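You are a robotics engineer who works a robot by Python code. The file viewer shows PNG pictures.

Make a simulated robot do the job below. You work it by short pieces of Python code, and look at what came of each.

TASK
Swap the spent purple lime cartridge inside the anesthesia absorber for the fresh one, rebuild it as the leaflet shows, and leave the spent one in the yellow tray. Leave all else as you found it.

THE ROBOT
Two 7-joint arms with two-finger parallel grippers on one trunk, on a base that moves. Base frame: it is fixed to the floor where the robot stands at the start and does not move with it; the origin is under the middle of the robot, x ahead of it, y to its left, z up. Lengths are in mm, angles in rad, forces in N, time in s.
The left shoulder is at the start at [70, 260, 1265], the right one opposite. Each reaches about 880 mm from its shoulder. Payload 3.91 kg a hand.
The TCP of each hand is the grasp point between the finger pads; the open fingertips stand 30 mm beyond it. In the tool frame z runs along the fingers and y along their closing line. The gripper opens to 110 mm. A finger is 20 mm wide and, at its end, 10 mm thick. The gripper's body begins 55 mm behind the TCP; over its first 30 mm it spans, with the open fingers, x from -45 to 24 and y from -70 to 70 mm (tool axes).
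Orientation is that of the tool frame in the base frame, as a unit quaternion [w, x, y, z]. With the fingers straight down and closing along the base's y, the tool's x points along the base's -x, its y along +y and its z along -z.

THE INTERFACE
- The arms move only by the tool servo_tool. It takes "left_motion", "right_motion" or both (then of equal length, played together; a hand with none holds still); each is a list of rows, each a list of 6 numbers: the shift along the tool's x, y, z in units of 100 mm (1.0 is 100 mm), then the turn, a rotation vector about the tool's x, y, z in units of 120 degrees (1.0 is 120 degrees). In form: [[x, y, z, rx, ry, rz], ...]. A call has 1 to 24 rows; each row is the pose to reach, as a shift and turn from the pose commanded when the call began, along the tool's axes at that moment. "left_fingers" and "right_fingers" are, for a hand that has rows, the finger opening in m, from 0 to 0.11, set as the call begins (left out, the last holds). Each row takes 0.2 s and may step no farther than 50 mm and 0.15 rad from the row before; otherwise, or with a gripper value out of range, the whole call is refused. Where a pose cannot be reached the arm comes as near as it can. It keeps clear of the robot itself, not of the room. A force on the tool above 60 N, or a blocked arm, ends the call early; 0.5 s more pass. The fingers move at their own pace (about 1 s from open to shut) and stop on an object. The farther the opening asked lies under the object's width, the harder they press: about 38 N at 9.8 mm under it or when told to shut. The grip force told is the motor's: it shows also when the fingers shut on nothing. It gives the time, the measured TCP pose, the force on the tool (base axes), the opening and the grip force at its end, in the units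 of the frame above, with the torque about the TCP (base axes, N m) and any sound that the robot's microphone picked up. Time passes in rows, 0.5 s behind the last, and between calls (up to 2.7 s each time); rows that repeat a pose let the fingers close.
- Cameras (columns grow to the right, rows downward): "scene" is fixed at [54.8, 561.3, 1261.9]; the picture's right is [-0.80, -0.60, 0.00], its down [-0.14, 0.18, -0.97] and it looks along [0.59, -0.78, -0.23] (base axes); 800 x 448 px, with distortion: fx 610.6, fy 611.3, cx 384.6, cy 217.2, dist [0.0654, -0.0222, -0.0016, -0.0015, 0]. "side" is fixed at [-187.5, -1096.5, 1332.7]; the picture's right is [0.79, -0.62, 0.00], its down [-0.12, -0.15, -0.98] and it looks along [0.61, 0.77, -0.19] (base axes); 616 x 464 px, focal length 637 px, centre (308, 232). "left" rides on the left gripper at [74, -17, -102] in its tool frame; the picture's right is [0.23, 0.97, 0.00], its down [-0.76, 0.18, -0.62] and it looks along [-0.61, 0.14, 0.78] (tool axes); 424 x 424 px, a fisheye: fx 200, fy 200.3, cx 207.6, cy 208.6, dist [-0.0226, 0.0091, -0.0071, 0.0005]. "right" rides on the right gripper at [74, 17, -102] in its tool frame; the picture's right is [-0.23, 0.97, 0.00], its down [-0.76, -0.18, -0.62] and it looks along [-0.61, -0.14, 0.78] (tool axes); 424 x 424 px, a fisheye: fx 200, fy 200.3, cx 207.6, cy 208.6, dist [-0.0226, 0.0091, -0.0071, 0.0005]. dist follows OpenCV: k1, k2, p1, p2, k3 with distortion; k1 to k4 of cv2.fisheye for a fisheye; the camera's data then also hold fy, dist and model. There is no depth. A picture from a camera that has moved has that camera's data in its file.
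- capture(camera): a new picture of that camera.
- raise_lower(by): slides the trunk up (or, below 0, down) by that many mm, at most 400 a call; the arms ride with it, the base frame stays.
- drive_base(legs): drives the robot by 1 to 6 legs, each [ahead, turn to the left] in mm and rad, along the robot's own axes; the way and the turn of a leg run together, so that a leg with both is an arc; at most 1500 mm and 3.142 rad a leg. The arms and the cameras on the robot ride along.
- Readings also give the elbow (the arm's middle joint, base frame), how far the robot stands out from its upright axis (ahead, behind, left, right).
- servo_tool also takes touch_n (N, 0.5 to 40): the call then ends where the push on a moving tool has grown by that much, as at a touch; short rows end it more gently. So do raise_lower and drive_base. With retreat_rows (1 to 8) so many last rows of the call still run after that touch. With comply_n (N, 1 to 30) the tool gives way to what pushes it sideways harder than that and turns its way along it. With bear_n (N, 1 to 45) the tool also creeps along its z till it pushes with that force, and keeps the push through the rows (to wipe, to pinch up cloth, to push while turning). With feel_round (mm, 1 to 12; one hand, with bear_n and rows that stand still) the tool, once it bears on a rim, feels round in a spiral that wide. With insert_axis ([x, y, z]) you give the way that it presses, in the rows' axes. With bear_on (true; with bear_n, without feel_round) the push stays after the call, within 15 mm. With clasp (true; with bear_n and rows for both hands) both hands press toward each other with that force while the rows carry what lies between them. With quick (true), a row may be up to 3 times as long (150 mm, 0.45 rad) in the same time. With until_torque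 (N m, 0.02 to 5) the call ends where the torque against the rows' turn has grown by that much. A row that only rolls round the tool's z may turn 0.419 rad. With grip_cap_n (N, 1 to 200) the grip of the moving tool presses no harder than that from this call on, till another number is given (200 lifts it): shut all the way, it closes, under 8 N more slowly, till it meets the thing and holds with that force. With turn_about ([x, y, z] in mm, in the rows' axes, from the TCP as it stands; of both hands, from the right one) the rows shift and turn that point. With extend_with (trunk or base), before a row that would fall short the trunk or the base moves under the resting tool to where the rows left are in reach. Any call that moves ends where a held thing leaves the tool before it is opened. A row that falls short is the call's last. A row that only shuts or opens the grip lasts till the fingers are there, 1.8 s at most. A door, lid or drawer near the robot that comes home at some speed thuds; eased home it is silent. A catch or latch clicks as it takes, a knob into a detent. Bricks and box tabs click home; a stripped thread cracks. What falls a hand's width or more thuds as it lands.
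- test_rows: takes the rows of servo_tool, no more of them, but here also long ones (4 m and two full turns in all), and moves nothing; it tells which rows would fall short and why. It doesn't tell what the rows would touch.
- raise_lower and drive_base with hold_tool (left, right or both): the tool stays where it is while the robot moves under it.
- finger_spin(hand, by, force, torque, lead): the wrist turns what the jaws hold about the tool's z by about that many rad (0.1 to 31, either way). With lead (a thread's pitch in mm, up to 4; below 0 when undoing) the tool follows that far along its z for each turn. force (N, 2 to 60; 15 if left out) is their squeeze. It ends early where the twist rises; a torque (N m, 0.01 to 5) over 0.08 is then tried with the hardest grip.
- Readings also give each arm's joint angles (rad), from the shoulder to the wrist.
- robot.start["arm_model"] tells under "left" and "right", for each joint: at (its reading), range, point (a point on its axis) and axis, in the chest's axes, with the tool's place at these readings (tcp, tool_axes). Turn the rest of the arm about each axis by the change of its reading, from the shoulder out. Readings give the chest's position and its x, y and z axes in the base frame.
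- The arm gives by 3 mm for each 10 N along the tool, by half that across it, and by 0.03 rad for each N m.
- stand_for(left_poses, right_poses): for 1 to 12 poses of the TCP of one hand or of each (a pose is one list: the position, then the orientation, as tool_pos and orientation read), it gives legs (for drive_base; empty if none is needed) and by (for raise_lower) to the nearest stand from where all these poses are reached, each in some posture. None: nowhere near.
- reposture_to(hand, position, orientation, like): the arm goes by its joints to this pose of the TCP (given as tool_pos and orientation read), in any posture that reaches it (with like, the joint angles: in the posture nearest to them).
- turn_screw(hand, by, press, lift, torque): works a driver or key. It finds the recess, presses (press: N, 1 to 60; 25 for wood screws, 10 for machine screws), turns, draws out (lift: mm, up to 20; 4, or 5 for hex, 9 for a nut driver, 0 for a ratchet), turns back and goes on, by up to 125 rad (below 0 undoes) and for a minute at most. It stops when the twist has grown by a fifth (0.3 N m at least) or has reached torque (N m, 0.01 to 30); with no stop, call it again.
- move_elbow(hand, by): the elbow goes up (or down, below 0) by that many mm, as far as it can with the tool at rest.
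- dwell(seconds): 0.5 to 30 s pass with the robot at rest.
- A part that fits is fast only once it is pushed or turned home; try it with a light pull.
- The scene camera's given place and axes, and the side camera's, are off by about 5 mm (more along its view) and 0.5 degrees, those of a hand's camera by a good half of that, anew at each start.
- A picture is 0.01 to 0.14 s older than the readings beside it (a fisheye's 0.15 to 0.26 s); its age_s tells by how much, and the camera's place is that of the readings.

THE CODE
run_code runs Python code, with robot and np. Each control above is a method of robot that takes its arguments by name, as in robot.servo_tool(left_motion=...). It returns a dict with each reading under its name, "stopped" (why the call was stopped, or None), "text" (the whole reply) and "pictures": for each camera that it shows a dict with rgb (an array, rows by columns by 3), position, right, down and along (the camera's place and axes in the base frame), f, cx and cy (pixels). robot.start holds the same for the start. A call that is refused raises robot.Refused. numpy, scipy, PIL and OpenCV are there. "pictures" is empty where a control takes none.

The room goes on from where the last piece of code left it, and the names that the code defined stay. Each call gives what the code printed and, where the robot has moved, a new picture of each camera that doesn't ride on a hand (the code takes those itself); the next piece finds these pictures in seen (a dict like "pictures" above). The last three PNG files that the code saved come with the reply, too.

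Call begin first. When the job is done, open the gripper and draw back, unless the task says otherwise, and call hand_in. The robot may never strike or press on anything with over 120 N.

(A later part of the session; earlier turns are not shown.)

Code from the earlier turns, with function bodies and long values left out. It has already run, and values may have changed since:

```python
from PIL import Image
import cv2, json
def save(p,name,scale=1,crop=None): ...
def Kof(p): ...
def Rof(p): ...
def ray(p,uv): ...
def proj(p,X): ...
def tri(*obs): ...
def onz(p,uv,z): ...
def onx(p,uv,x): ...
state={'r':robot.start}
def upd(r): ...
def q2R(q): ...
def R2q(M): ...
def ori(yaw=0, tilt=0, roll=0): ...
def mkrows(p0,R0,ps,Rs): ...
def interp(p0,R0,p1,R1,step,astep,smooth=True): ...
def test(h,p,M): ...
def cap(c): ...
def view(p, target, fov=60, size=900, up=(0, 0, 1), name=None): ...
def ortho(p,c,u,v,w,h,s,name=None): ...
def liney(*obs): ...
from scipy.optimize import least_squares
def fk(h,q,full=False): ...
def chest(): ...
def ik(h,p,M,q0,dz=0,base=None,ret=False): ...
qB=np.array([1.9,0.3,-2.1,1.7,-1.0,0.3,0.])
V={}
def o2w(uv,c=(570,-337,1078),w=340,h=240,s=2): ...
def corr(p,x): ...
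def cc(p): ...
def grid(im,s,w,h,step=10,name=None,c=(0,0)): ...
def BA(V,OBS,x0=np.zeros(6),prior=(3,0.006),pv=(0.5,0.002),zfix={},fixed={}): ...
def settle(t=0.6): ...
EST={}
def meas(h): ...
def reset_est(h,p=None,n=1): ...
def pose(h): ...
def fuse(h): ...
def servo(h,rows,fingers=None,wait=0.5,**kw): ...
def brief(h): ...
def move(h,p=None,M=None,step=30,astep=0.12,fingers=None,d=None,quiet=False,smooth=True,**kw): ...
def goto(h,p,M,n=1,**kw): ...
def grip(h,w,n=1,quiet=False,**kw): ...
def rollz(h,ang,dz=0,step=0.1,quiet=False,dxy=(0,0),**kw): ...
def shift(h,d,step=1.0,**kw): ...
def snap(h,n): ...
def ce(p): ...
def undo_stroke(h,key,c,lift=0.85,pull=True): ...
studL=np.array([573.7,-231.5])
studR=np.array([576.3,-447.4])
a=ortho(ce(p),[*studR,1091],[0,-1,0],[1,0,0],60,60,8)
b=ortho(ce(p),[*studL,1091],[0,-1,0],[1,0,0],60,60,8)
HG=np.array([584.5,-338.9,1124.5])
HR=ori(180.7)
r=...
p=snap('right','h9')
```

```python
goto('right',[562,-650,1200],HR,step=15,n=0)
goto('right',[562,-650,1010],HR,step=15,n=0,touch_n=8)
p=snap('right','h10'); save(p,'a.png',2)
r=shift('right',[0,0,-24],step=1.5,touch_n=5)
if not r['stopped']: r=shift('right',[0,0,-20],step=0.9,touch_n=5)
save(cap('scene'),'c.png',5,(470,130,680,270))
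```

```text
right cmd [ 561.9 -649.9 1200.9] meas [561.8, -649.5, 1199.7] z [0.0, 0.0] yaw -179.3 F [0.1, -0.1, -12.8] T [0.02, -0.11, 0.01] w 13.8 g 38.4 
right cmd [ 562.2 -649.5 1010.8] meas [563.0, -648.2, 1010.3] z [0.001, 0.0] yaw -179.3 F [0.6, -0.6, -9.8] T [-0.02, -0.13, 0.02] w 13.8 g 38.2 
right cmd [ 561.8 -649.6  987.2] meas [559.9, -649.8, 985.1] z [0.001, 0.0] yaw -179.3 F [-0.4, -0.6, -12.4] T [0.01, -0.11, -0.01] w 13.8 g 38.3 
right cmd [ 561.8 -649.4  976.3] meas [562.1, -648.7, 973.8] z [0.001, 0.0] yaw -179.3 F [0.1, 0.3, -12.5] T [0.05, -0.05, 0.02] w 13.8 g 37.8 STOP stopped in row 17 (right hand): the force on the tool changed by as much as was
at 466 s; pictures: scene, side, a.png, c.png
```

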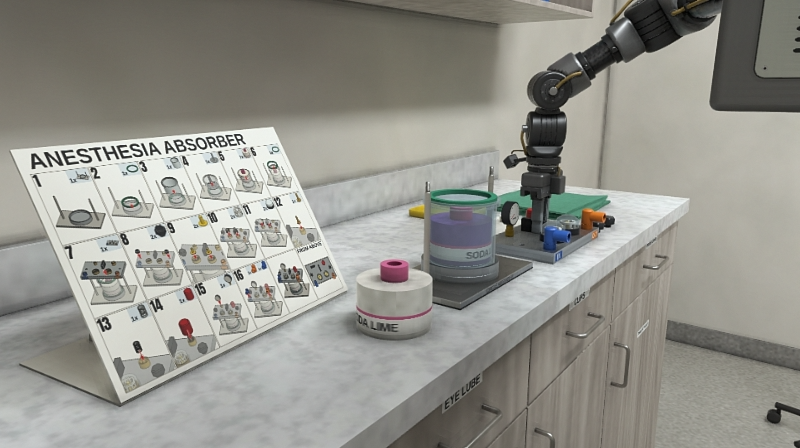

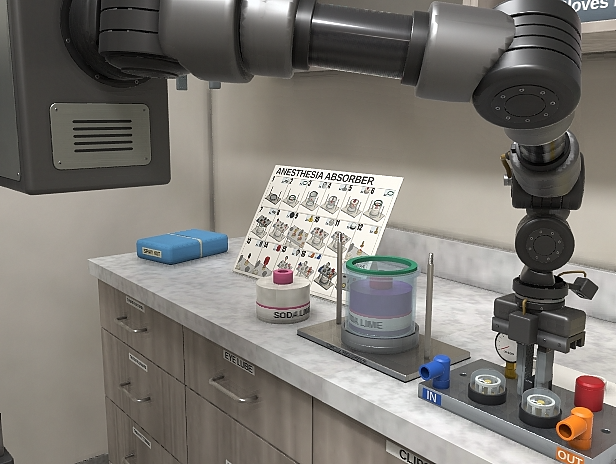

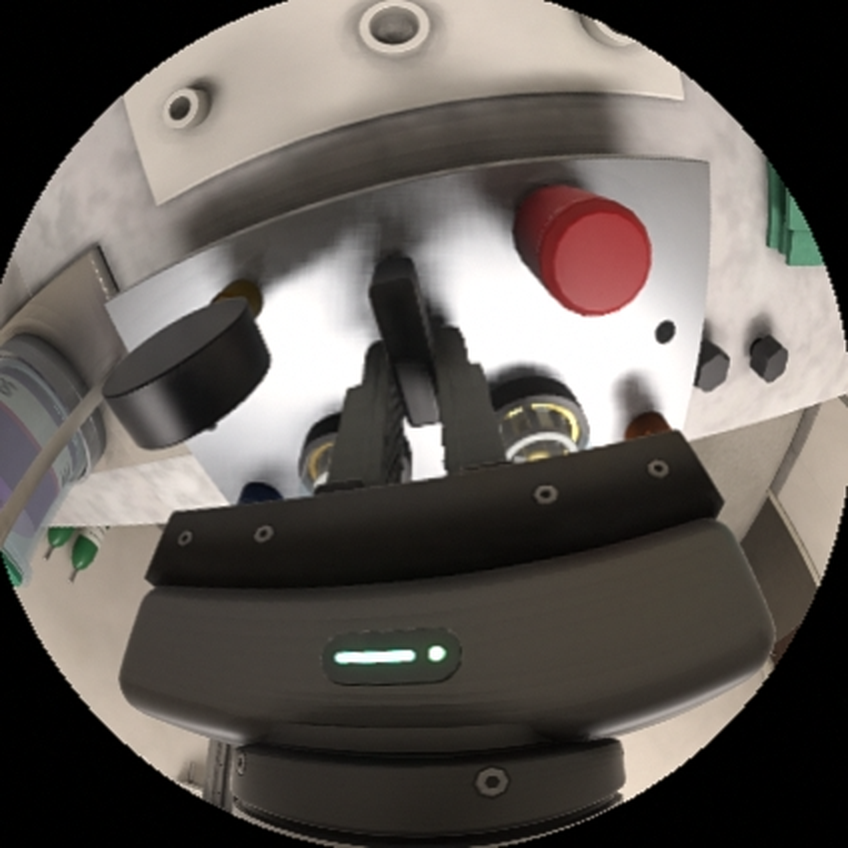

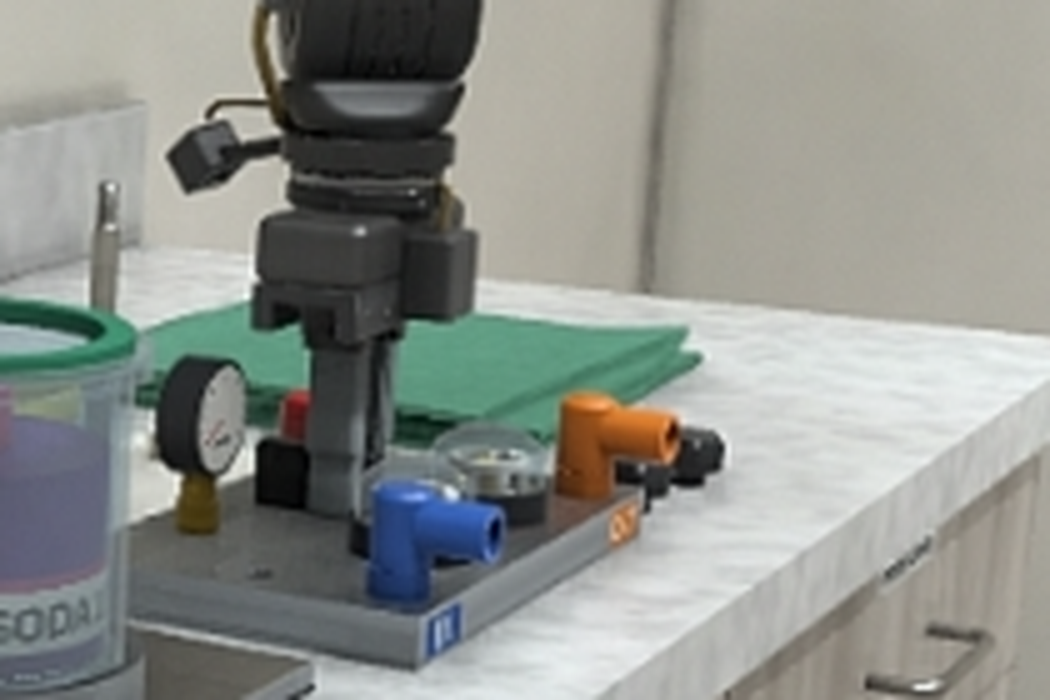

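```python
for i in range(6):
    r=shift('right',[0,0,-1.0],step=0.5)
    if state['right_force'][2]>-2.5: break
HP=pose('right'); print(HP[0])
grip('right',0.030,n=5)
p=snap('right','h11'); save(p,'a.png',2)
reset_est('right',[HP[0][0],HP[0][1],state['right_tool_pos'][2]],3); EST['right']['R']=HP[1]; EST['right']['nr']=4
shift('right',[0,0,70],step=5)
goto('right',[562,-650,1190],HR,n=0)
for n,(pp,M) in dict(g1=([505,-325,1160],ori(180)),g2=([560,-265,1160],ori(90)),g3=([600,-330,1160],ori(20))).items():
    goto('right',pp,M,fingers=0.11); snap('right',n)
ims=[ortho(ce(V[n]),[575,-339.4,1071],[0,-1,0],[1,0,0],150,150,4) for n in ('g1','g2','g3')]
for im in ims:
    cv2.drawMarker(im,(300,300),(255,0,0),cv2.MARKER_CROSS,20); grid(im,4,150,150)
Image.fromarray(np.hstack(ims[:2])).save('b.png'); save(V['g3'],'c.png',2)
```

```text
right cmd [ 561.7 -649.3  975.4] meas [561.1, -648.6, 973.5] z [0.002, -0.001] yaw -179.4 F [0.9, -1.4, -7.1] T [0.37, 0.33, 0.16] w 13.8 g 37.9 
right cmd [ 561.6 -649.2  974.7] meas [561.0, -648.5, 973.6] z [0.004, -0.002] yaw -179.4 F [0.6, -1.3, -6.1] T [0.33, 0.38, 0.12] w 13.8 g 38.3 
right cmd [ 561.5 -649.1  974. ] meas [560.9, -648.5, 973.6] z [0.003, -0.002] yaw -179.4 F [2.1, -0.8, -4.0] T [-0.03, 0.0, 0.02] w 13.8 g 38.2 
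right cmd [ 561.3 -649.   973. ] meas [560.8, -648.5, 973.6] z [0.003, -0.001] yaw -179.4 F [2.2, -1.4, 0.6] T [-0.15, 0.04, 0.03] w 13.8 g 38.1 
[ 561.35 -648.96  973.04]
right cmd [ 561.3 -649.   973. ] meas [561.4, -649.1, 973.6] z [0.003, -0.001] yaw -179.4 F [0.2, -0.5, -0.2] T [0.01, -0.01, 0.06] w 29.9 g 0.1 
right cmd [ 561.4 -649.1 1042.8] meas [561.7, -649.7, 1040.3] z [0.003, -0.001] yaw -179.4 F [0.1, 0.5, -0.5] T [0.02, 0.01, 0.0] w 29.9 g 0.1 
right cmd [ 562.2 -649.7 1189.1] meas [563.0, -648.9, 1186.6] z [0.0, 0.0] yaw -179.3 F [-0.1, 0.4, 0.6] T [-0.01, -0.01, 0.01] w 29.9 g 0.1 
right cmd [ 504.8 -325.2 1159.5] meas [504.2, -325.8, 1157.7] z [-0.0, -0.0] yaw -180.0 F [0.2, -0.2, 0.8] T [-0.01, 0.02, 0.01] w 110.0 g 0.0 
right cmd [ 559.9 -264.9 1160. ] meas [559.6, -264.3, 1160.2] z [-0.001, -0.0] yaw 90.0 F [-0.4, 0.6, -0.1] T [-0.02, -0.01, 0.0] w 110.0 g 0.1 
right cmd [ 600.1 -330.  1160.1] meas [600.8, -329.7, 1160.7] z [0.0, 0.0] yaw 20.0 F [0.9, 0.4, 0.6] T [0.0, 0.02, 0.02] w 110.0 g 0.1
at 495 s; pictures: scene, side, a.png, b.png, c.png
```

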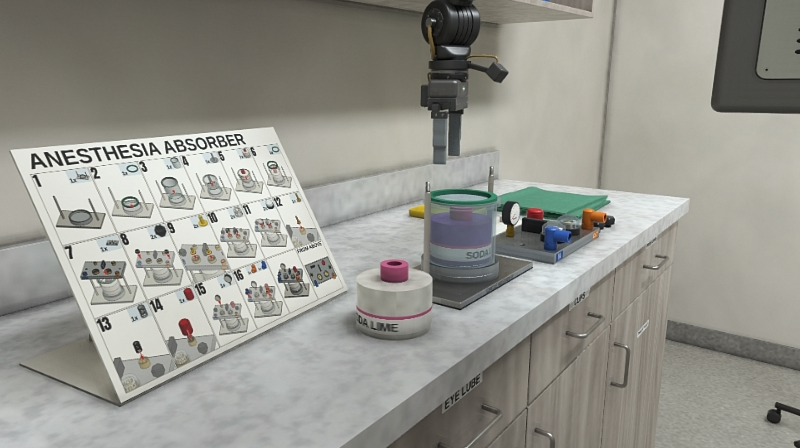

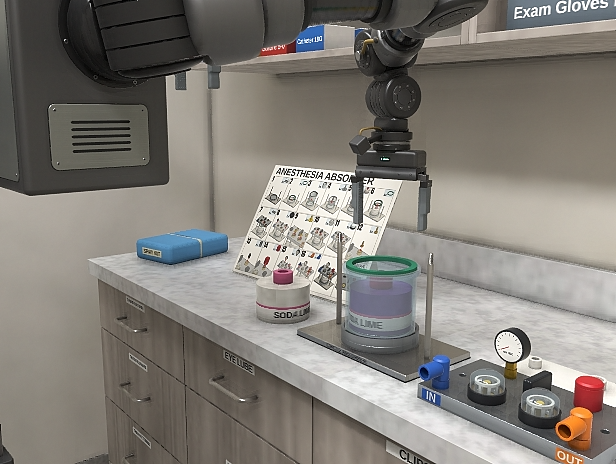

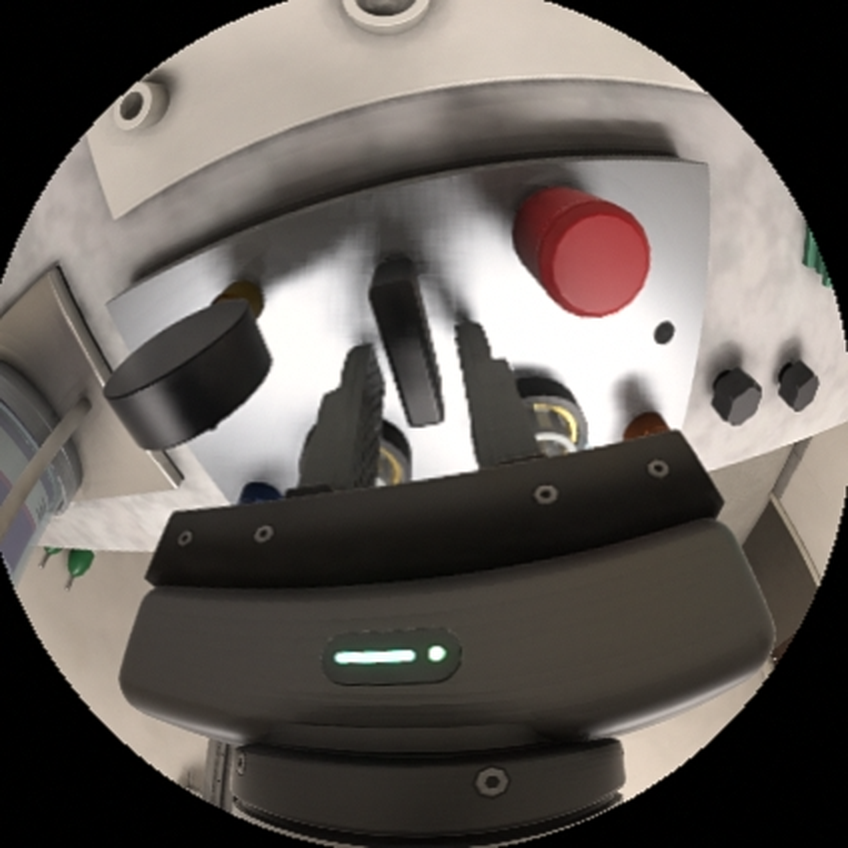

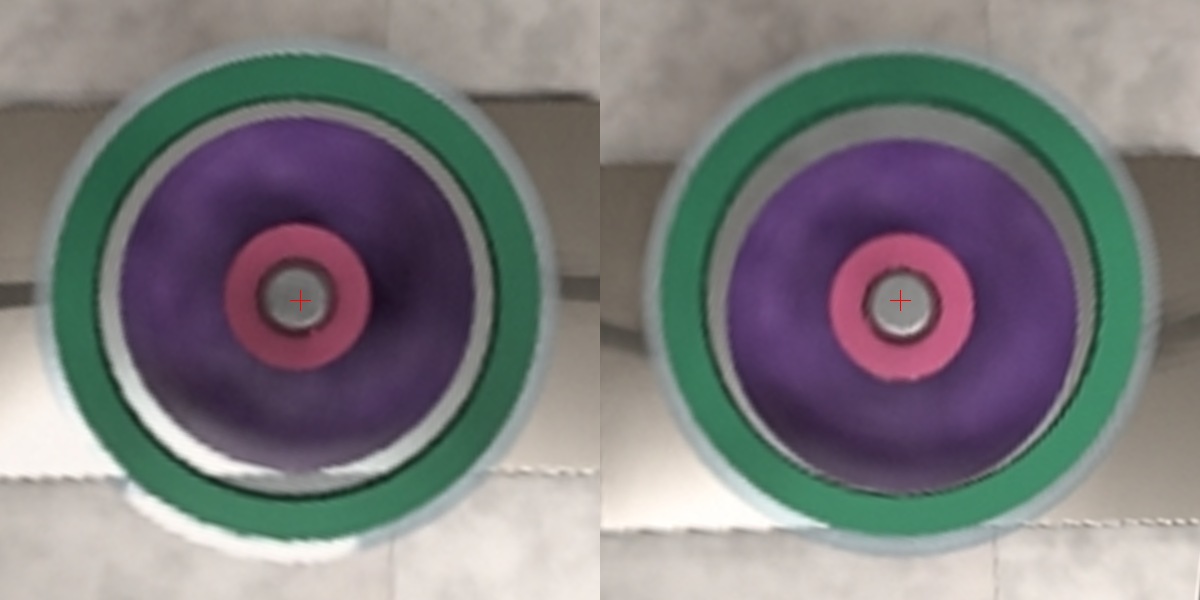

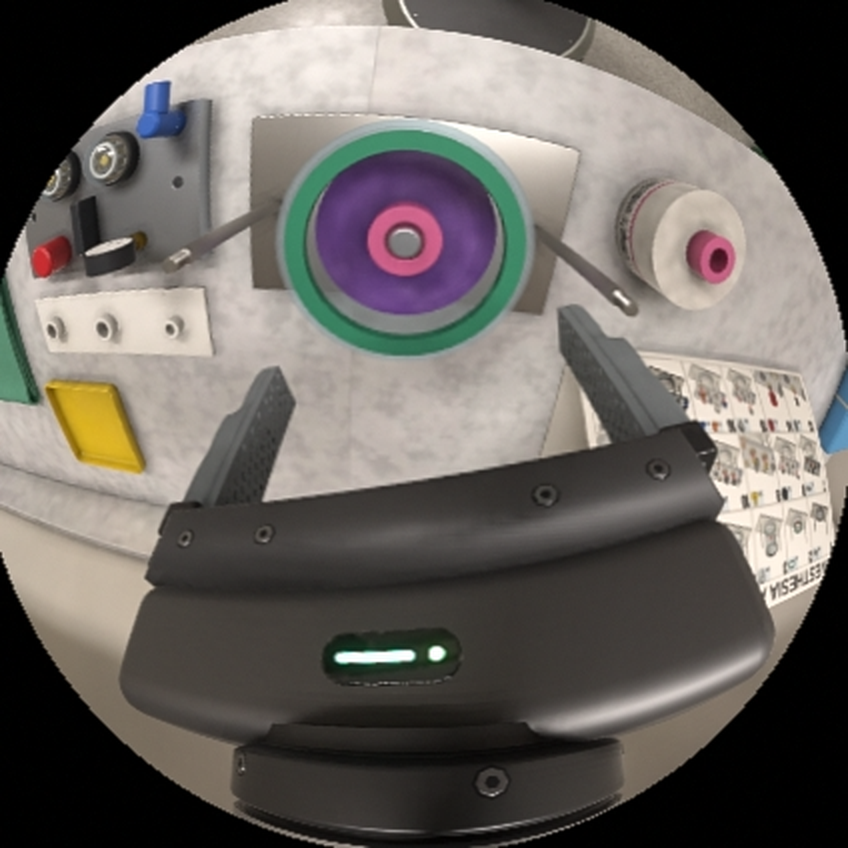

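```python
from scipy.ndimage import map_coordinates, gaussian_filter1d
def edge_pts(q,c,r,w=3.0,N=72,sector=None,minc=12):
    pts=[]; rgb=np.asarray(q['rgb']).astype(float); s=np.arange(-w-1,w+1.01,0.2)
    for a in np.linspace(0,2*np.pi,N,endpoint=False):
        if sector is not None and not sector(a): continue
        X=np.array(c)+np.outer(r+s,[np.cos(a),np.sin(a),0]); uv=proj(q,X)
        pr=np.stack([map_coordinates(rgb[...,k],[uv[:,1],uv[:,0]],order=3,prefilter=False) for k in range(3)],1)
        g=np.linalg.norm(gaussian_filter1d(pr,2,axis=0,order=1),axis=1)/0.2
        i=5+np.argmax(g[5:-5])
        if g[i]>minc and 5<i<len(s)-6: pts.append(uv[i])
    return np.array(pts)
def fitcirc(qs,c,r,w=2.5,it=3,fixz=False,sector=None,minc=6,name=''):
    x=np.r_[c,r].astype(float); z0=x[2]
    for k in range(it):
        rs=[]
        for q in qs:
            sec=None if sector is None else (lambda a,q=q: sector(a,q,x))
            rs+=[ray(q,uv) for uv in edge_pts(q,x[:3],x[3],w,sector=sec,minc=minc)]
        O=np.array([o for o,d in rs]);D=np.array([d for o,d in rs])
        def f(x):
            P=O+D*((x[2]-O[:,2])/D[:,2])[:,None]; return np.r_[np.hypot(P[:,0]-x[0],P[:,1]-x[1])-x[3],(x[2]-z0)*(100 if fixz else 0.01)]
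        s=least_squares(f,x,loss='cauchy',f_scale=0.5); x=s.x
    print(name,'circle',x,'n',len(rs),'med res',np.median(np.abs(s.fun)).round(2)); return x
goto('right',[600,-420,1160],ori(60),n=0); snap('right','g4')
goto('right',[560,-200,1160],ori(30),n=0); snap('right','g5')
goto('right',[560,-130,1130],ori(40),n=0); snap('right','g6')
G=[ce(V[n]) for n in ('g1','g2','g3','g4','g5')]
go=fitcirc(G,[575,-339,1071],61,name='gasket outer'); gi=fitcirc(G[:3],[575,-339,1071],51,w=1.5,name='gasket inner top')
nk=fitcirc(G[:3],[575,-339,1056],19.5,name='neck'); st=fitcirc(G[:3],[575,-339,1050],8,w=1.5,name='stem')
ct=fitcirc(G[:3],[575,-339,1036],52,name='cart top')
save(V['g4'],'a.png',2); save(V['g6'],'b.png',2)
save(cap('side'),'c.png',8,(325,230,445,370))
```

```text
right cmd [ 600.2 -420.  1159.9] meas [601.7, -420.0, 1159.2] z [-0.0, 0.0] yaw 60.0 F [0.6, 0.2, 0.0] T [-0.03, 0.03, 0.0] w 110.0 g 0.1 
right cmd [ 560.3 -199.6 1160.1] meas [561.0, -198.3, 1160.5] z [-0.0, -0.001] yaw 30.0 F [-0.2, -0.2, 0.1] T [0.0, 0.04, -0.02] w 110.0 g 0.0 
right cmd [ 560.1 -129.9 1129.6] meas [560.4, -129.6, 1128.1] z [0.0, -0.0] yaw 40.0 F [-0.3, -0.7, 0.1] T [-0.05, 0.03, 0.0] w 110.0 g 0.0 
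gasket outer circle [ 575.52 -339.23 1067.59   61.57] n 337 med res 0.6
gasket inner top circle [ 575.42 -338.41 1065.01   50.92] n 152 med res 0.28
neck circle [ 575.66 -339.14 1046.91   20.3 ] n 216 med res 0.47
stem circle [ 575.13 -339.1  1051.93    8.13] n 193 med res 0.44
cart top circle [ 575.92 -338.98 1032.35   53.06] n 208 med res 0.56
at 504 s; pictures: scene, side, a.png, b.png, c.png
```

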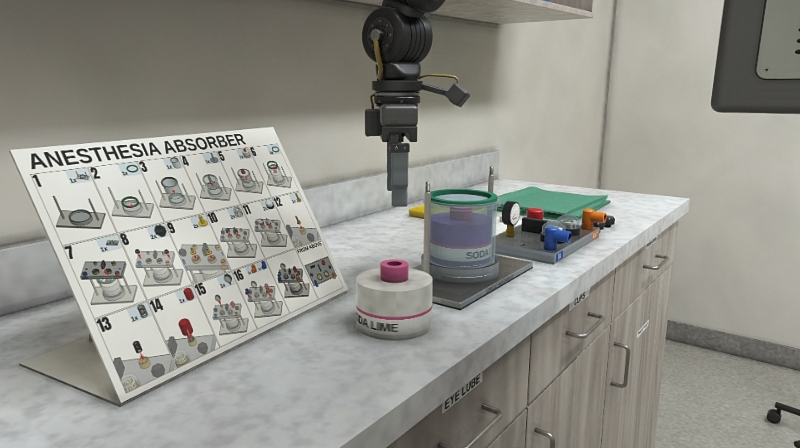

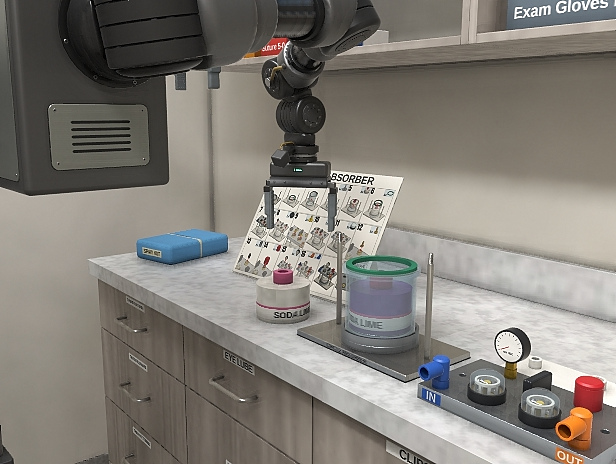

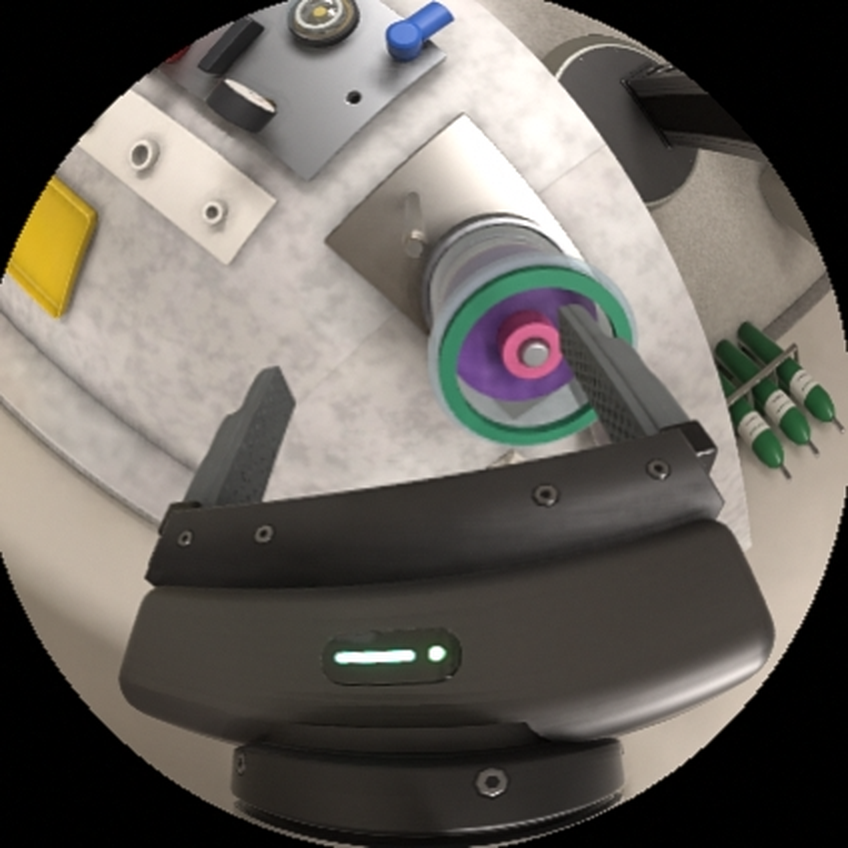

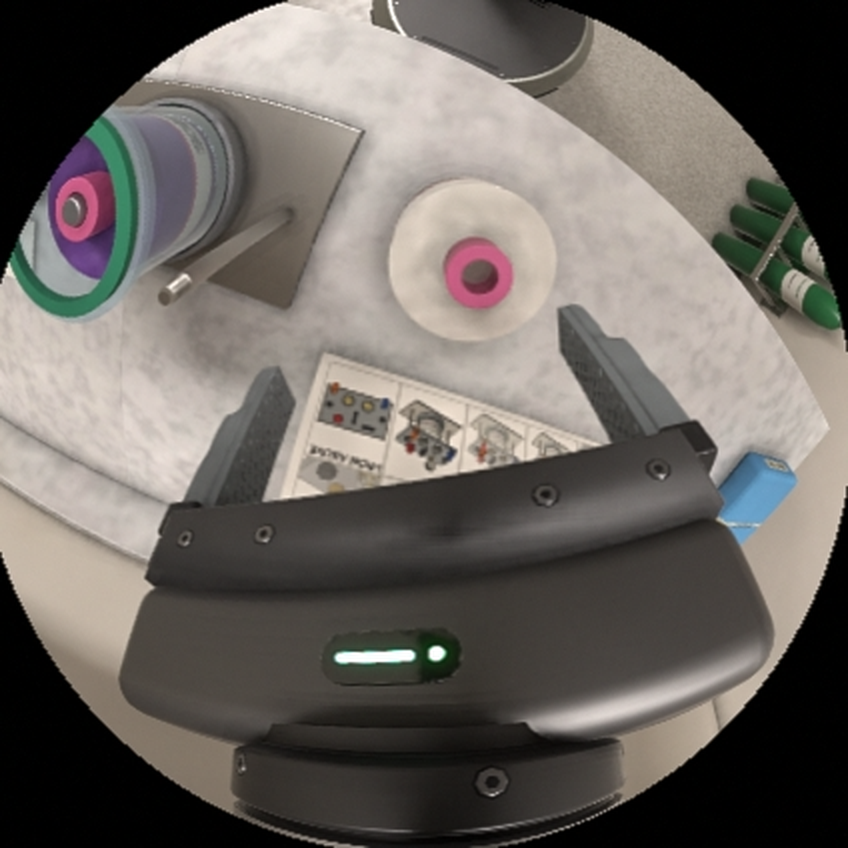

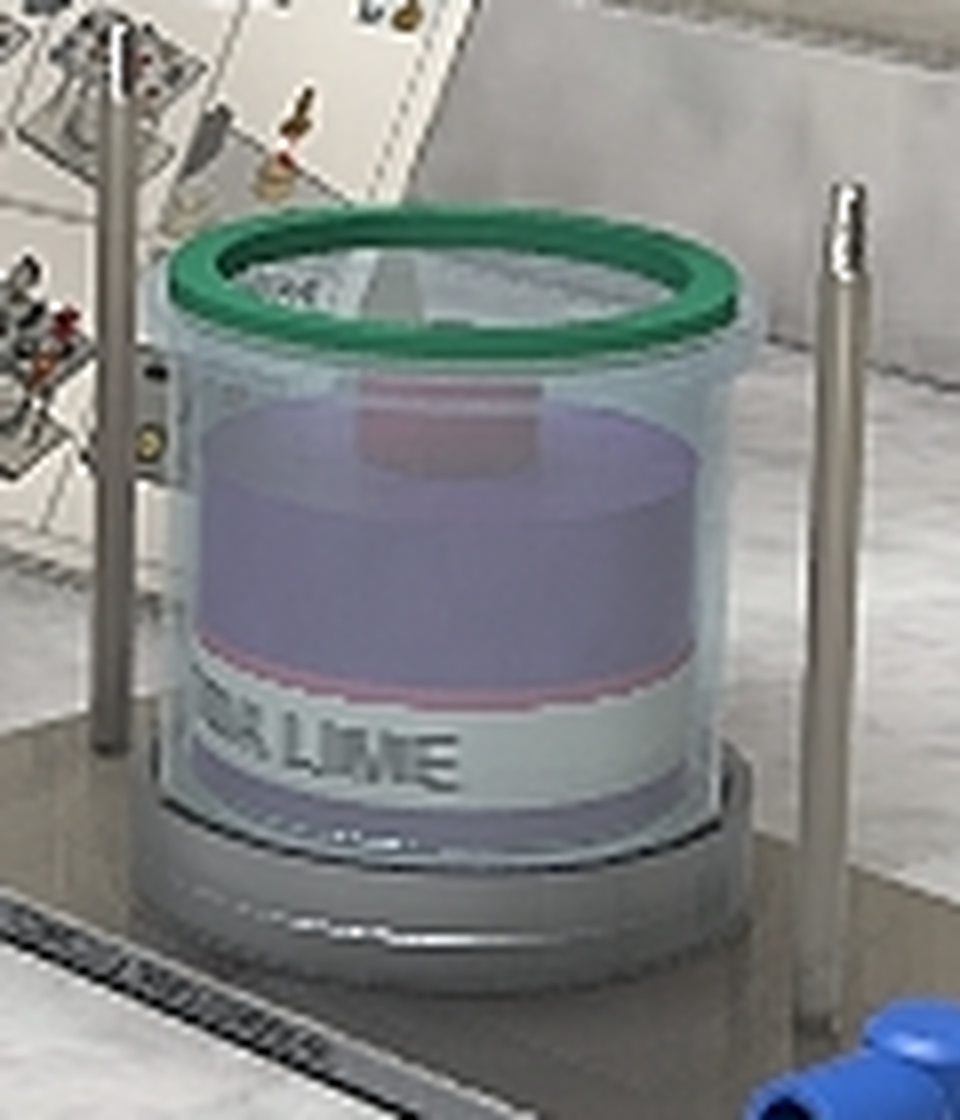

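```python
CC=np.array([575.2,-339.3])
fr=fitcirc([ce(V[n]) for n in ('g6','g5')],[540,-100,1012],20,w=3,name='fresh neck',it=4)
for pp in ([725,-290,951],[725,-290,1135],[725,-430,1010],[725,-430,1160],[540,-100,1020],[540,-100,1200]):
    q,e,m=ik('right',pp,ori(90),qB); print(pp,q,round(e,1),round(m,2))
goto('right',[560,-200,1165],ori(90),n=0,fingers=0.0)
goto('right',[CC[0]-55,CC[1],1160],ori(90),n=0)
goto('right',[CC[0]-55,CC[1],1112],ori(90))
r=shift('right',[0,0,-16],step=0.7,touch_n=2)
shift('right',[0,0,15],step=5)
```

```text
fresh neck circle [ 541.18  -96.47 1005.43   20.67] n 129 med res 0.2
[725, -290, 951] [ 1.31 -0.19 -2.57  0.32 -0.81  0.7   1.01] 10.2 0.0
[725, -290, 1135] [ 1.68 -0.13 -2.4   0.58 -1.12  0.74  0.9 ] 0.0 0.17
[725, -430, 1010] [ 1.44  0.09 -2.3   0.49 -1.04  0.56  0.65] 0.0 0.27
[725, -430, 1160] [ 1.77  0.2  -2.27  0.85 -1.18  0.57  0.74] 0.0 0.29
[540, -100, 1020] [ 1.49 -0.29 -2.03  1.06 -1.14  0.14  1.45] 0.0 0.11
[540, -100, 1200] [ 1.95 -0.25 -2.05  1.34 -1.08  0.49  1.67] 0.0 0.15
right cmd [ 559.8 -200.1 1165.1] meas [558.7, -200.4, 1165.4] z [-0.001, -0.0] yaw 90.0 F [-0.4, -0.8, -0.3] T [-0.01, 0.0, 0.0] w 0.1 g 26.6 
right cmd [ 520.2 -339.  1159.9] meas [520.3, -338.0, 1159.5] z [-0.001, 0.0] yaw 90.0 F [-0.4, -0.9, -0.4] T [0.04, 0.02, 0.02] w 0.1 g 26.8 
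right cmd [ 520.1 -339.2 1112.4] meas [519.5, -338.8, 1113.8] z [-0.001, 0.0] yaw 90.0 F [-0.7, -0.4, -0.3] T [0.02, -0.02, -0.03] w 0.1 g 26.4 
right cmd [ 520.1 -339.2 1099.6] meas [520.0, -339.5, 1099.6] z [-0.001, 0.0] yaw 90.1 F [-0.1, -0.5, 0.5] T [0.03, -0.01, 0.0] w 0.1 g 26.2 STOP stopped in row 19 (right hand): the force on the tool changed by as much as was 
right cmd [ 520.1 -339.4 1114.6] meas [520.2, -340.3, 1114.7] z [-0.001, 0.001] yaw 90.1 F [-0.3, -0.1, -0.1] T [-0.01, -0.05, 0.0] w 0.1 g 26.4
at 517 s; pictures: scene, side
```

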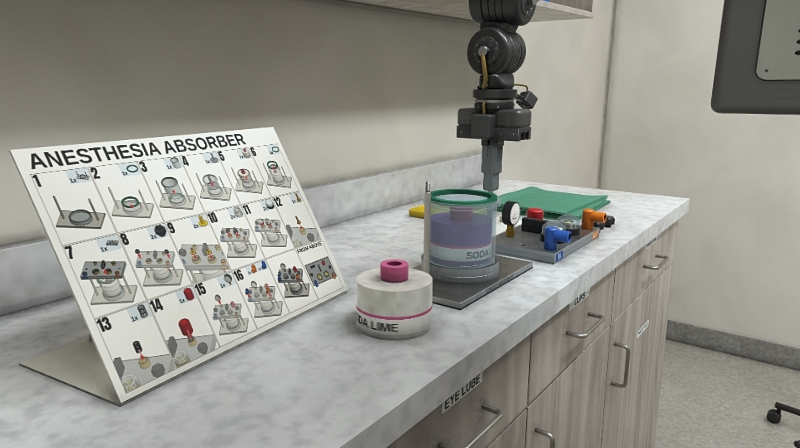

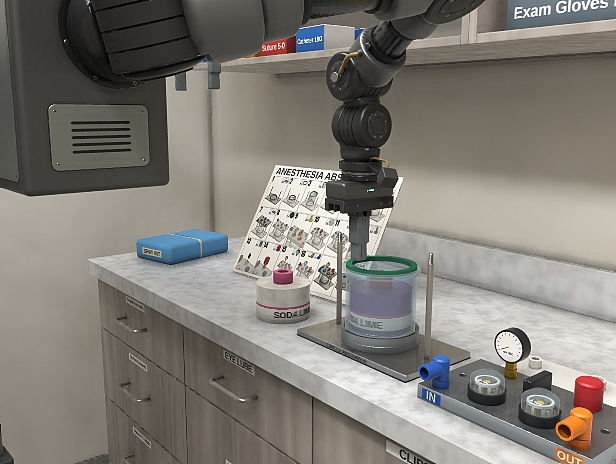

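```python
print(state['chest position'])
for dz in (-40,-80,-120):
  for pp in ([735,-430,951],[735,-430,1135],[725,-290,1020],[725,-290,1170],[540,-97,1020],[540,-97,1200],[575,-339,1200]):
    q,e,m=ik('right',pp,ori(90),qB,dz); print(dz,pp,q,round(e,1),round(m,2),'elbow',chest()[0]+[0,0,dz]+chest()[1].T@fk('right',q,True)[2][3])
ortho(ce(V['g3']),[720,-380,920],[0,-1,0],[1,0,0],500,300,2.4,'a.png');
im=ortho(ce(V['g3']),[720,-380,920],[0,-1,0],[1,0,0],500,300,2.4)
for c,r in (([735,-430],61),([725,-290],53)): cv2.circle(im,(int((250-(c[1]+380))*2.4),int((150-(c[0]-720))*2.4)),int(r*2.4),(255,0,0),2)
Image.fromarray(im).save('a.png')
```

```text
[31.9, -199.8, 1418.1]
-40 [735, -430, 951] [ 1.39  0.02 -2.56  0.38 -0.85  0.77  0.81] 0.1 0.01 elbow [ 481.76 -429.4  1284.48]
-40 [735, -430, 1135] [ 1.78  0.16 -2.32  0.75 -1.2   0.66  0.69] 0.0 0.25 elbow [ 489.83 -472.85 1434.73]
-40 [725, -290, 1020] [ 1.53 -0.18 -2.51  0.47 -0.98  0.77  0.96] 0.1 0.05 elbow [ 477.83 -352.69 1336.62]
-40 [725, -290, 1170] [ 1.83 -0.13 -2.44  0.66 -1.16  0.85  0.91] 0.0 0.13 elbow [ 477.07 -367.09 1449.21]
-40 [540, -97, 1020] [ 1.6  -0.29 -2.04  1.15 -1.14  0.22  1.53] 0.0 0.12 elbow [ 463.02 -304.5  1374.37]
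-40 [540, -97, 1200] [ 2.05 -0.26 -2.06  1.33 -1.07  0.59  1.68] 0.0 0.14 elbow [ 432.61 -313.87 1529.91]
-40 [575, -339, 1200] [ 2.1   0.31 -2.17  1.75 -1.07  0.42  1.45] 0.0 0.4 elbow [ 445.68 -528.59 1549.54]
-80 [735, -430, 951] [ 1.47  0.07 -2.38  0.46 -1.03  0.65  0.67] 0.0 0.19 elbow [ 489.49 -441.06 1278.82]
-80 [735, -430, 1135] [ 1.85  0.14 -2.37  0.75 -1.22  0.73  0.68] 0.0 0.2 elbow [ 485.14 -468.65 1420.77]
-80 [725, -290, 1020] [ 1.61 -0.15 -2.42  0.53 -1.08  0.73  0.91] 0.0 0.14 elbow [ 482.09 -360.12 1328.51]
-80 [725, -290, 1170] [ 1.9  -0.15 -2.5   0.66 -1.15  0.96  0.92] 0.0 0.06 elbow [ 470.1  -362.47 1434.14]
-80 [540, -97, 1020] [ 1.7  -0.28 -2.05  1.22 -1.12  0.29  1.59] 0.0 0.12 elbow [ 462.75 -307.58 1371.68]
-80 [540, -97, 1200] [ 2.14 -0.27 -2.07  1.32 -1.06  0.69  1.68] 0.0 0.13 elbow [ 417.22 -313.75 1518.56]
-80 [575, -339, 1200] [ 2.19  0.3  -2.18  1.74 -1.08  0.51  1.44] 0.0 0.39 elbow [ 430.02 -526.14 1537.77]
-120 [735, -430, 951] [ 1.56  0.12 -2.29  0.57 -1.12  0.58  0.65] 0.0 0.28 elbow [ 493.64 -456.93 1273.42]
-120 [735, -430, 1135] [ 1.91  0.11 -2.44  0.73 -1.25  0.83  0.65] 0.0 0.13 elbow [ 479.6  -459.01 1403.33]
-120 [725, -290, 1020] [ 1.69 -0.13 -2.39  0.6  -1.13  0.74  0.9 ] 0.0 0.17 elbow [ 483.13 -366.23 1319.73]
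-120 [725, -290, 1170] [ 1.95 -0.18 -2.57  0.63 -1.18  1.06  0.88] 1.0 0.0 elbow [ 462.58 -354.24 1411.73]
-120 [540, -97, 1020] [ 1.81 -0.27 -2.05  1.28 -1.11  0.37  1.63] 0.0 0.13 elbow [ 458.45 -310.08 1367.72]
-120 [540, -97, 1200] [ 2.23 -0.28 -2.09  1.29 -1.04  0.79  1.67] 0.0 0.13 elbow [ 399.45 -311.98 1504.25]
-120 [575, -339, 1200] [ 2.27  0.28 -2.19  1.71 -1.09  0.61  1.41] 0.0 0.38 elbow [ 413.03 -521.76 1523.7 ]
at 517 s; pictures: a.png
```

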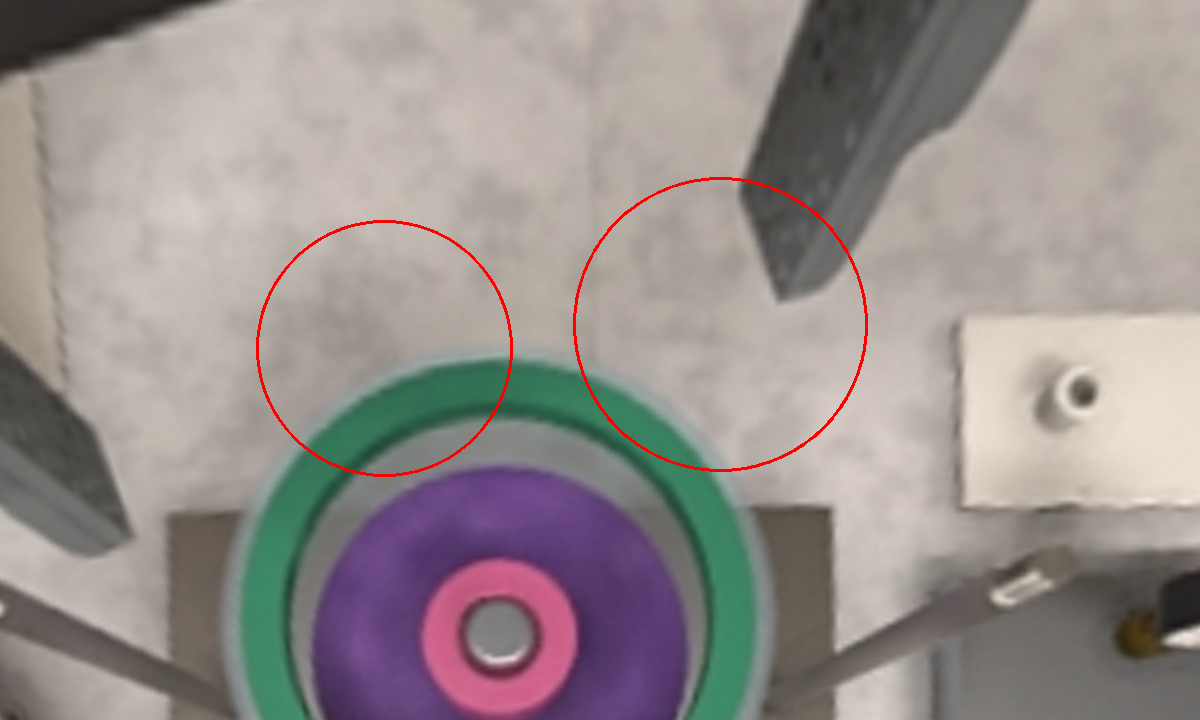

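```python
goto('right',[520,-339,1260],ori(90),n=0)
r=upd(robot.raise_lower(by=-85)); reset_est('right'); reset_est('left'); brief('right'); print(state['chest position'],state['left_tool_pos'])
for pp in ([485,-985,1020],[485,-985,1100],[470,-970,1020]):
    q,e,m=ik('right',pp,ori(90),qB); print(pp,q,round(e,1),round(m,2))
goto('right',[CC[0],CC[1],1160],ori(90.7),fingers=0.066)
goto('right',[CC[0],CC[1],1130],ori(90.7))
goto('right',[CC[0],CC[1],1110],ori(90.7))
r=move('right',[CC[0],CC[1],1092],ori(90.7),step=2,touch_n=4)
p=snap('right','k1'); save(p,'a.png',2)
grip('right',0.074,n=5,grip_cap_n=200)
```

```text
right cmd [ 520.  -338.8 1259.7] meas [519.9, -338.1, 1258.9] z [-0.0, 0.0] yaw 90.0 F [-0.5, -0.1, -0.7] T [0.02, 0.02, 0.01] w 0.1 g 26.6 
right cmd [ 518.8 -337.6 1175.5] meas [518.8, -337.6, 1175.5] z [-0.001, 0.001] yaw 90.2 F [0.6, 0.1, 0.1] T [0.02, 0.01, 0.0] w 0.1 g 26.9 
[30.6, -200.3, 1336.6] [418.1, 11.9, 1310.3]
[485, -985, 1020] [ 1.49  0.97 -2.57  0.28 -1.04  0.97 -0.33] 1.3 0.0
[485, -985, 1100] [ 1.77  1.   -2.57  0.34 -1.32  0.81 -0.55] 5.3 0.0
[470, -970, 1020] [ 1.61  1.1  -2.29  0.5  -1.21  0.6  -0.44] 0.0 0.25
right cmd [ 575.6 -339.6 1159.8] meas [576.5, -340.3, 1159.4] z [0.0, -0.001] yaw 90.7 F [0.2, 0.2, -0.3] T [-0.02, -0.01, 0.0] w 66.3 g 0.1 
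right cmd [ 575.5 -338.9 1129.8] meas [576.6, -337.4, 1129.0] z [0.0, -0.001] yaw 90.7 F [-0.6, 1.1, 0.6] T [-0.02, -0.01, 0.04] w 66.3 g 0.1 
right cmd [ 575.5 -339.1 1110.1] meas [577.0, -338.3, 1110.8] z [0.0, -0.0] yaw 90.7 F [-0.3, -0.5, -0.3] T [0.03, -0.01, -0.01] w 66.3 g 0.1 
right cmd [ 575.1 -339.2 1092.1] meas [574.6, -338.7, 1092.5] z [0.0, -0.0] yaw 90.7 F [0.0, -0.3, 0.6] T [-0.01, 0.01, 0.02] w 66.3 g 0.1 
right cmd [ 575.1 -339.2 1092.1] meas [574.7, -338.7, 1092.4] z [0.0, -0.0] yaw 90.7 F [0.7, -0.6, 0.6] T [-0.01, -0.02, -0.03] w 74.4 g 0.0
at 533 s; pictures: scene, side, a.png
```

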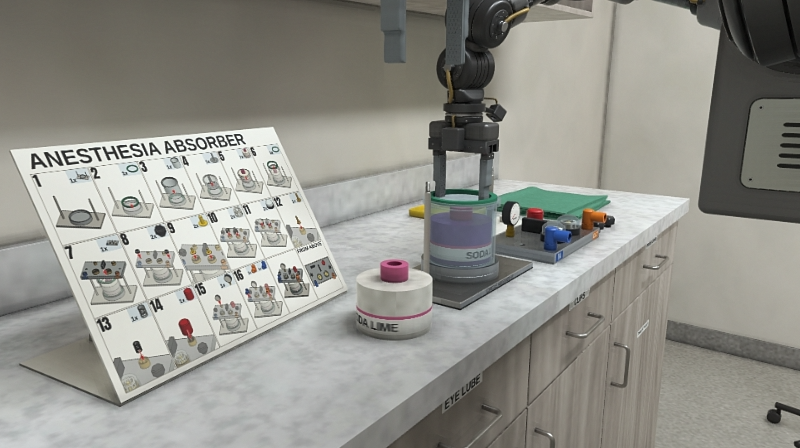

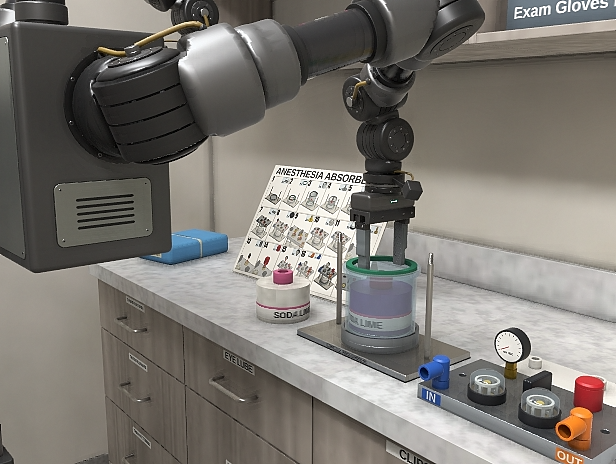

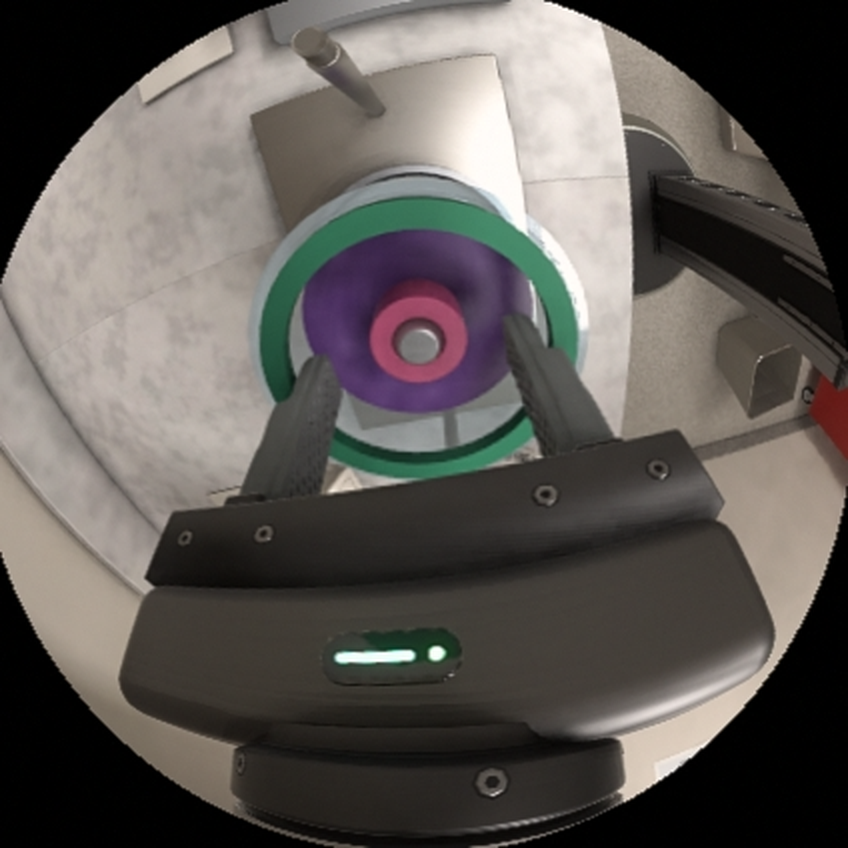

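```python
for w in (0.078,0.0815,0.085):
    grip('right',w,n=4)
    if abs(state['right_grasp_force'])>6 or state['right_gripper_width']<w*1000-1.8: break
p=snap('right','k2'); save(p,'a.png',3,(90,60,330,260))
```

```text
right cmd [ 575.1 -339.2 1092.1] meas [575.3, -339.7, 1092.4] z [0.0, -0.0] yaw 90.7 F [0.0, 0.3, 0.5] T [-0.01, 0.03, 0.05] w 78.4 g 0.0 
right cmd [ 575.1 -339.2 1092.1] meas [575.5, -339.7, 1092.4] z [0.0, -0.0] yaw 90.7 F [0.0, -0.7, 0.3] T [0.03, -0.03, -0.02] w 80.5 g 0.0 
right cmd [ 575.1 -339.2 1092.1] meas [575.5, -339.8, 1092.4] z [0.0, -0.0] yaw 90.7 F [-0.8, -0.4, 0.2] T [0.03, 0.0, 0.0] w 81.5 g 0.0
at 538 s; pictures: scene, side, a.png
```

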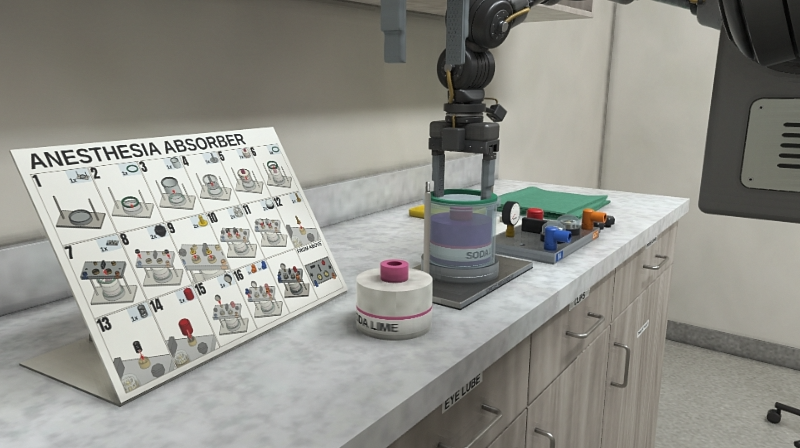

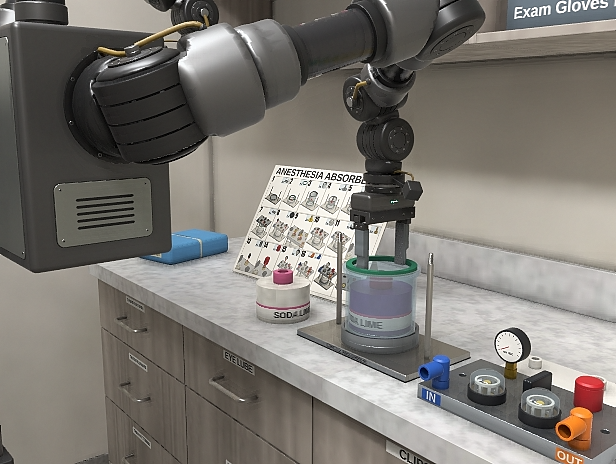

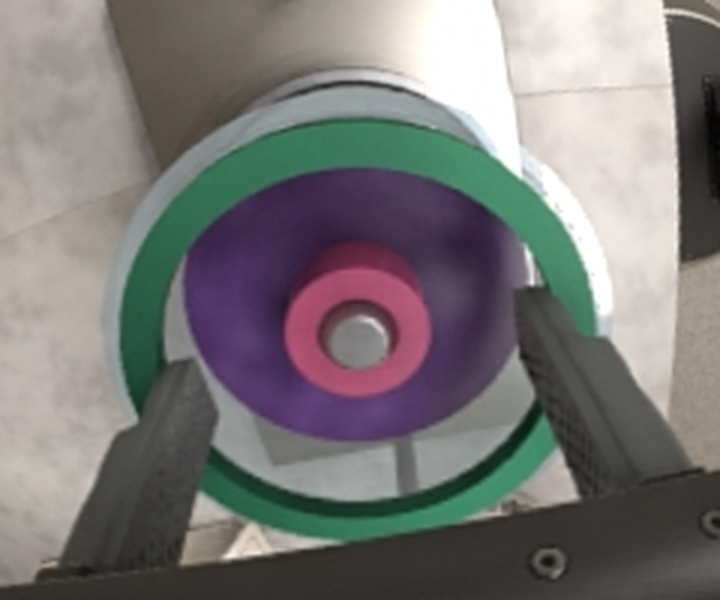

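```python
GG0=pose('right')
r=shift('right',[0,0,8],step=0.6,touch_n=6)
if not r['stopped']: r=shift('right',[0,0,12],step=1.5,touch_n=6)
p=snap('right','k3'); save(p,'a.png',3,(90,60,330,260)); save(cap('side'),'c.png',8,(325,210,445,320))
```

```text
right cmd [ 575.2 -339.2 1100.1] meas [575.4, -339.1, 1100.3] z [0.0, -0.001] yaw 90.7 F [-0.2, 0.3, -0.5] T [-0.02, 0.01, -0.02] w 81.5 g 0.0 
right cmd [ 575.2 -339.1 1111.8] meas [575.9, -338.5, 1110.0] z [0.0, -0.001] yaw 90.7 F [-0.2, -0.4, 0.2] T [0.01, 0.0, 0.02] w 81.5 g 0.1
at 545 s; pictures: scene, side, a.png, c.png
```

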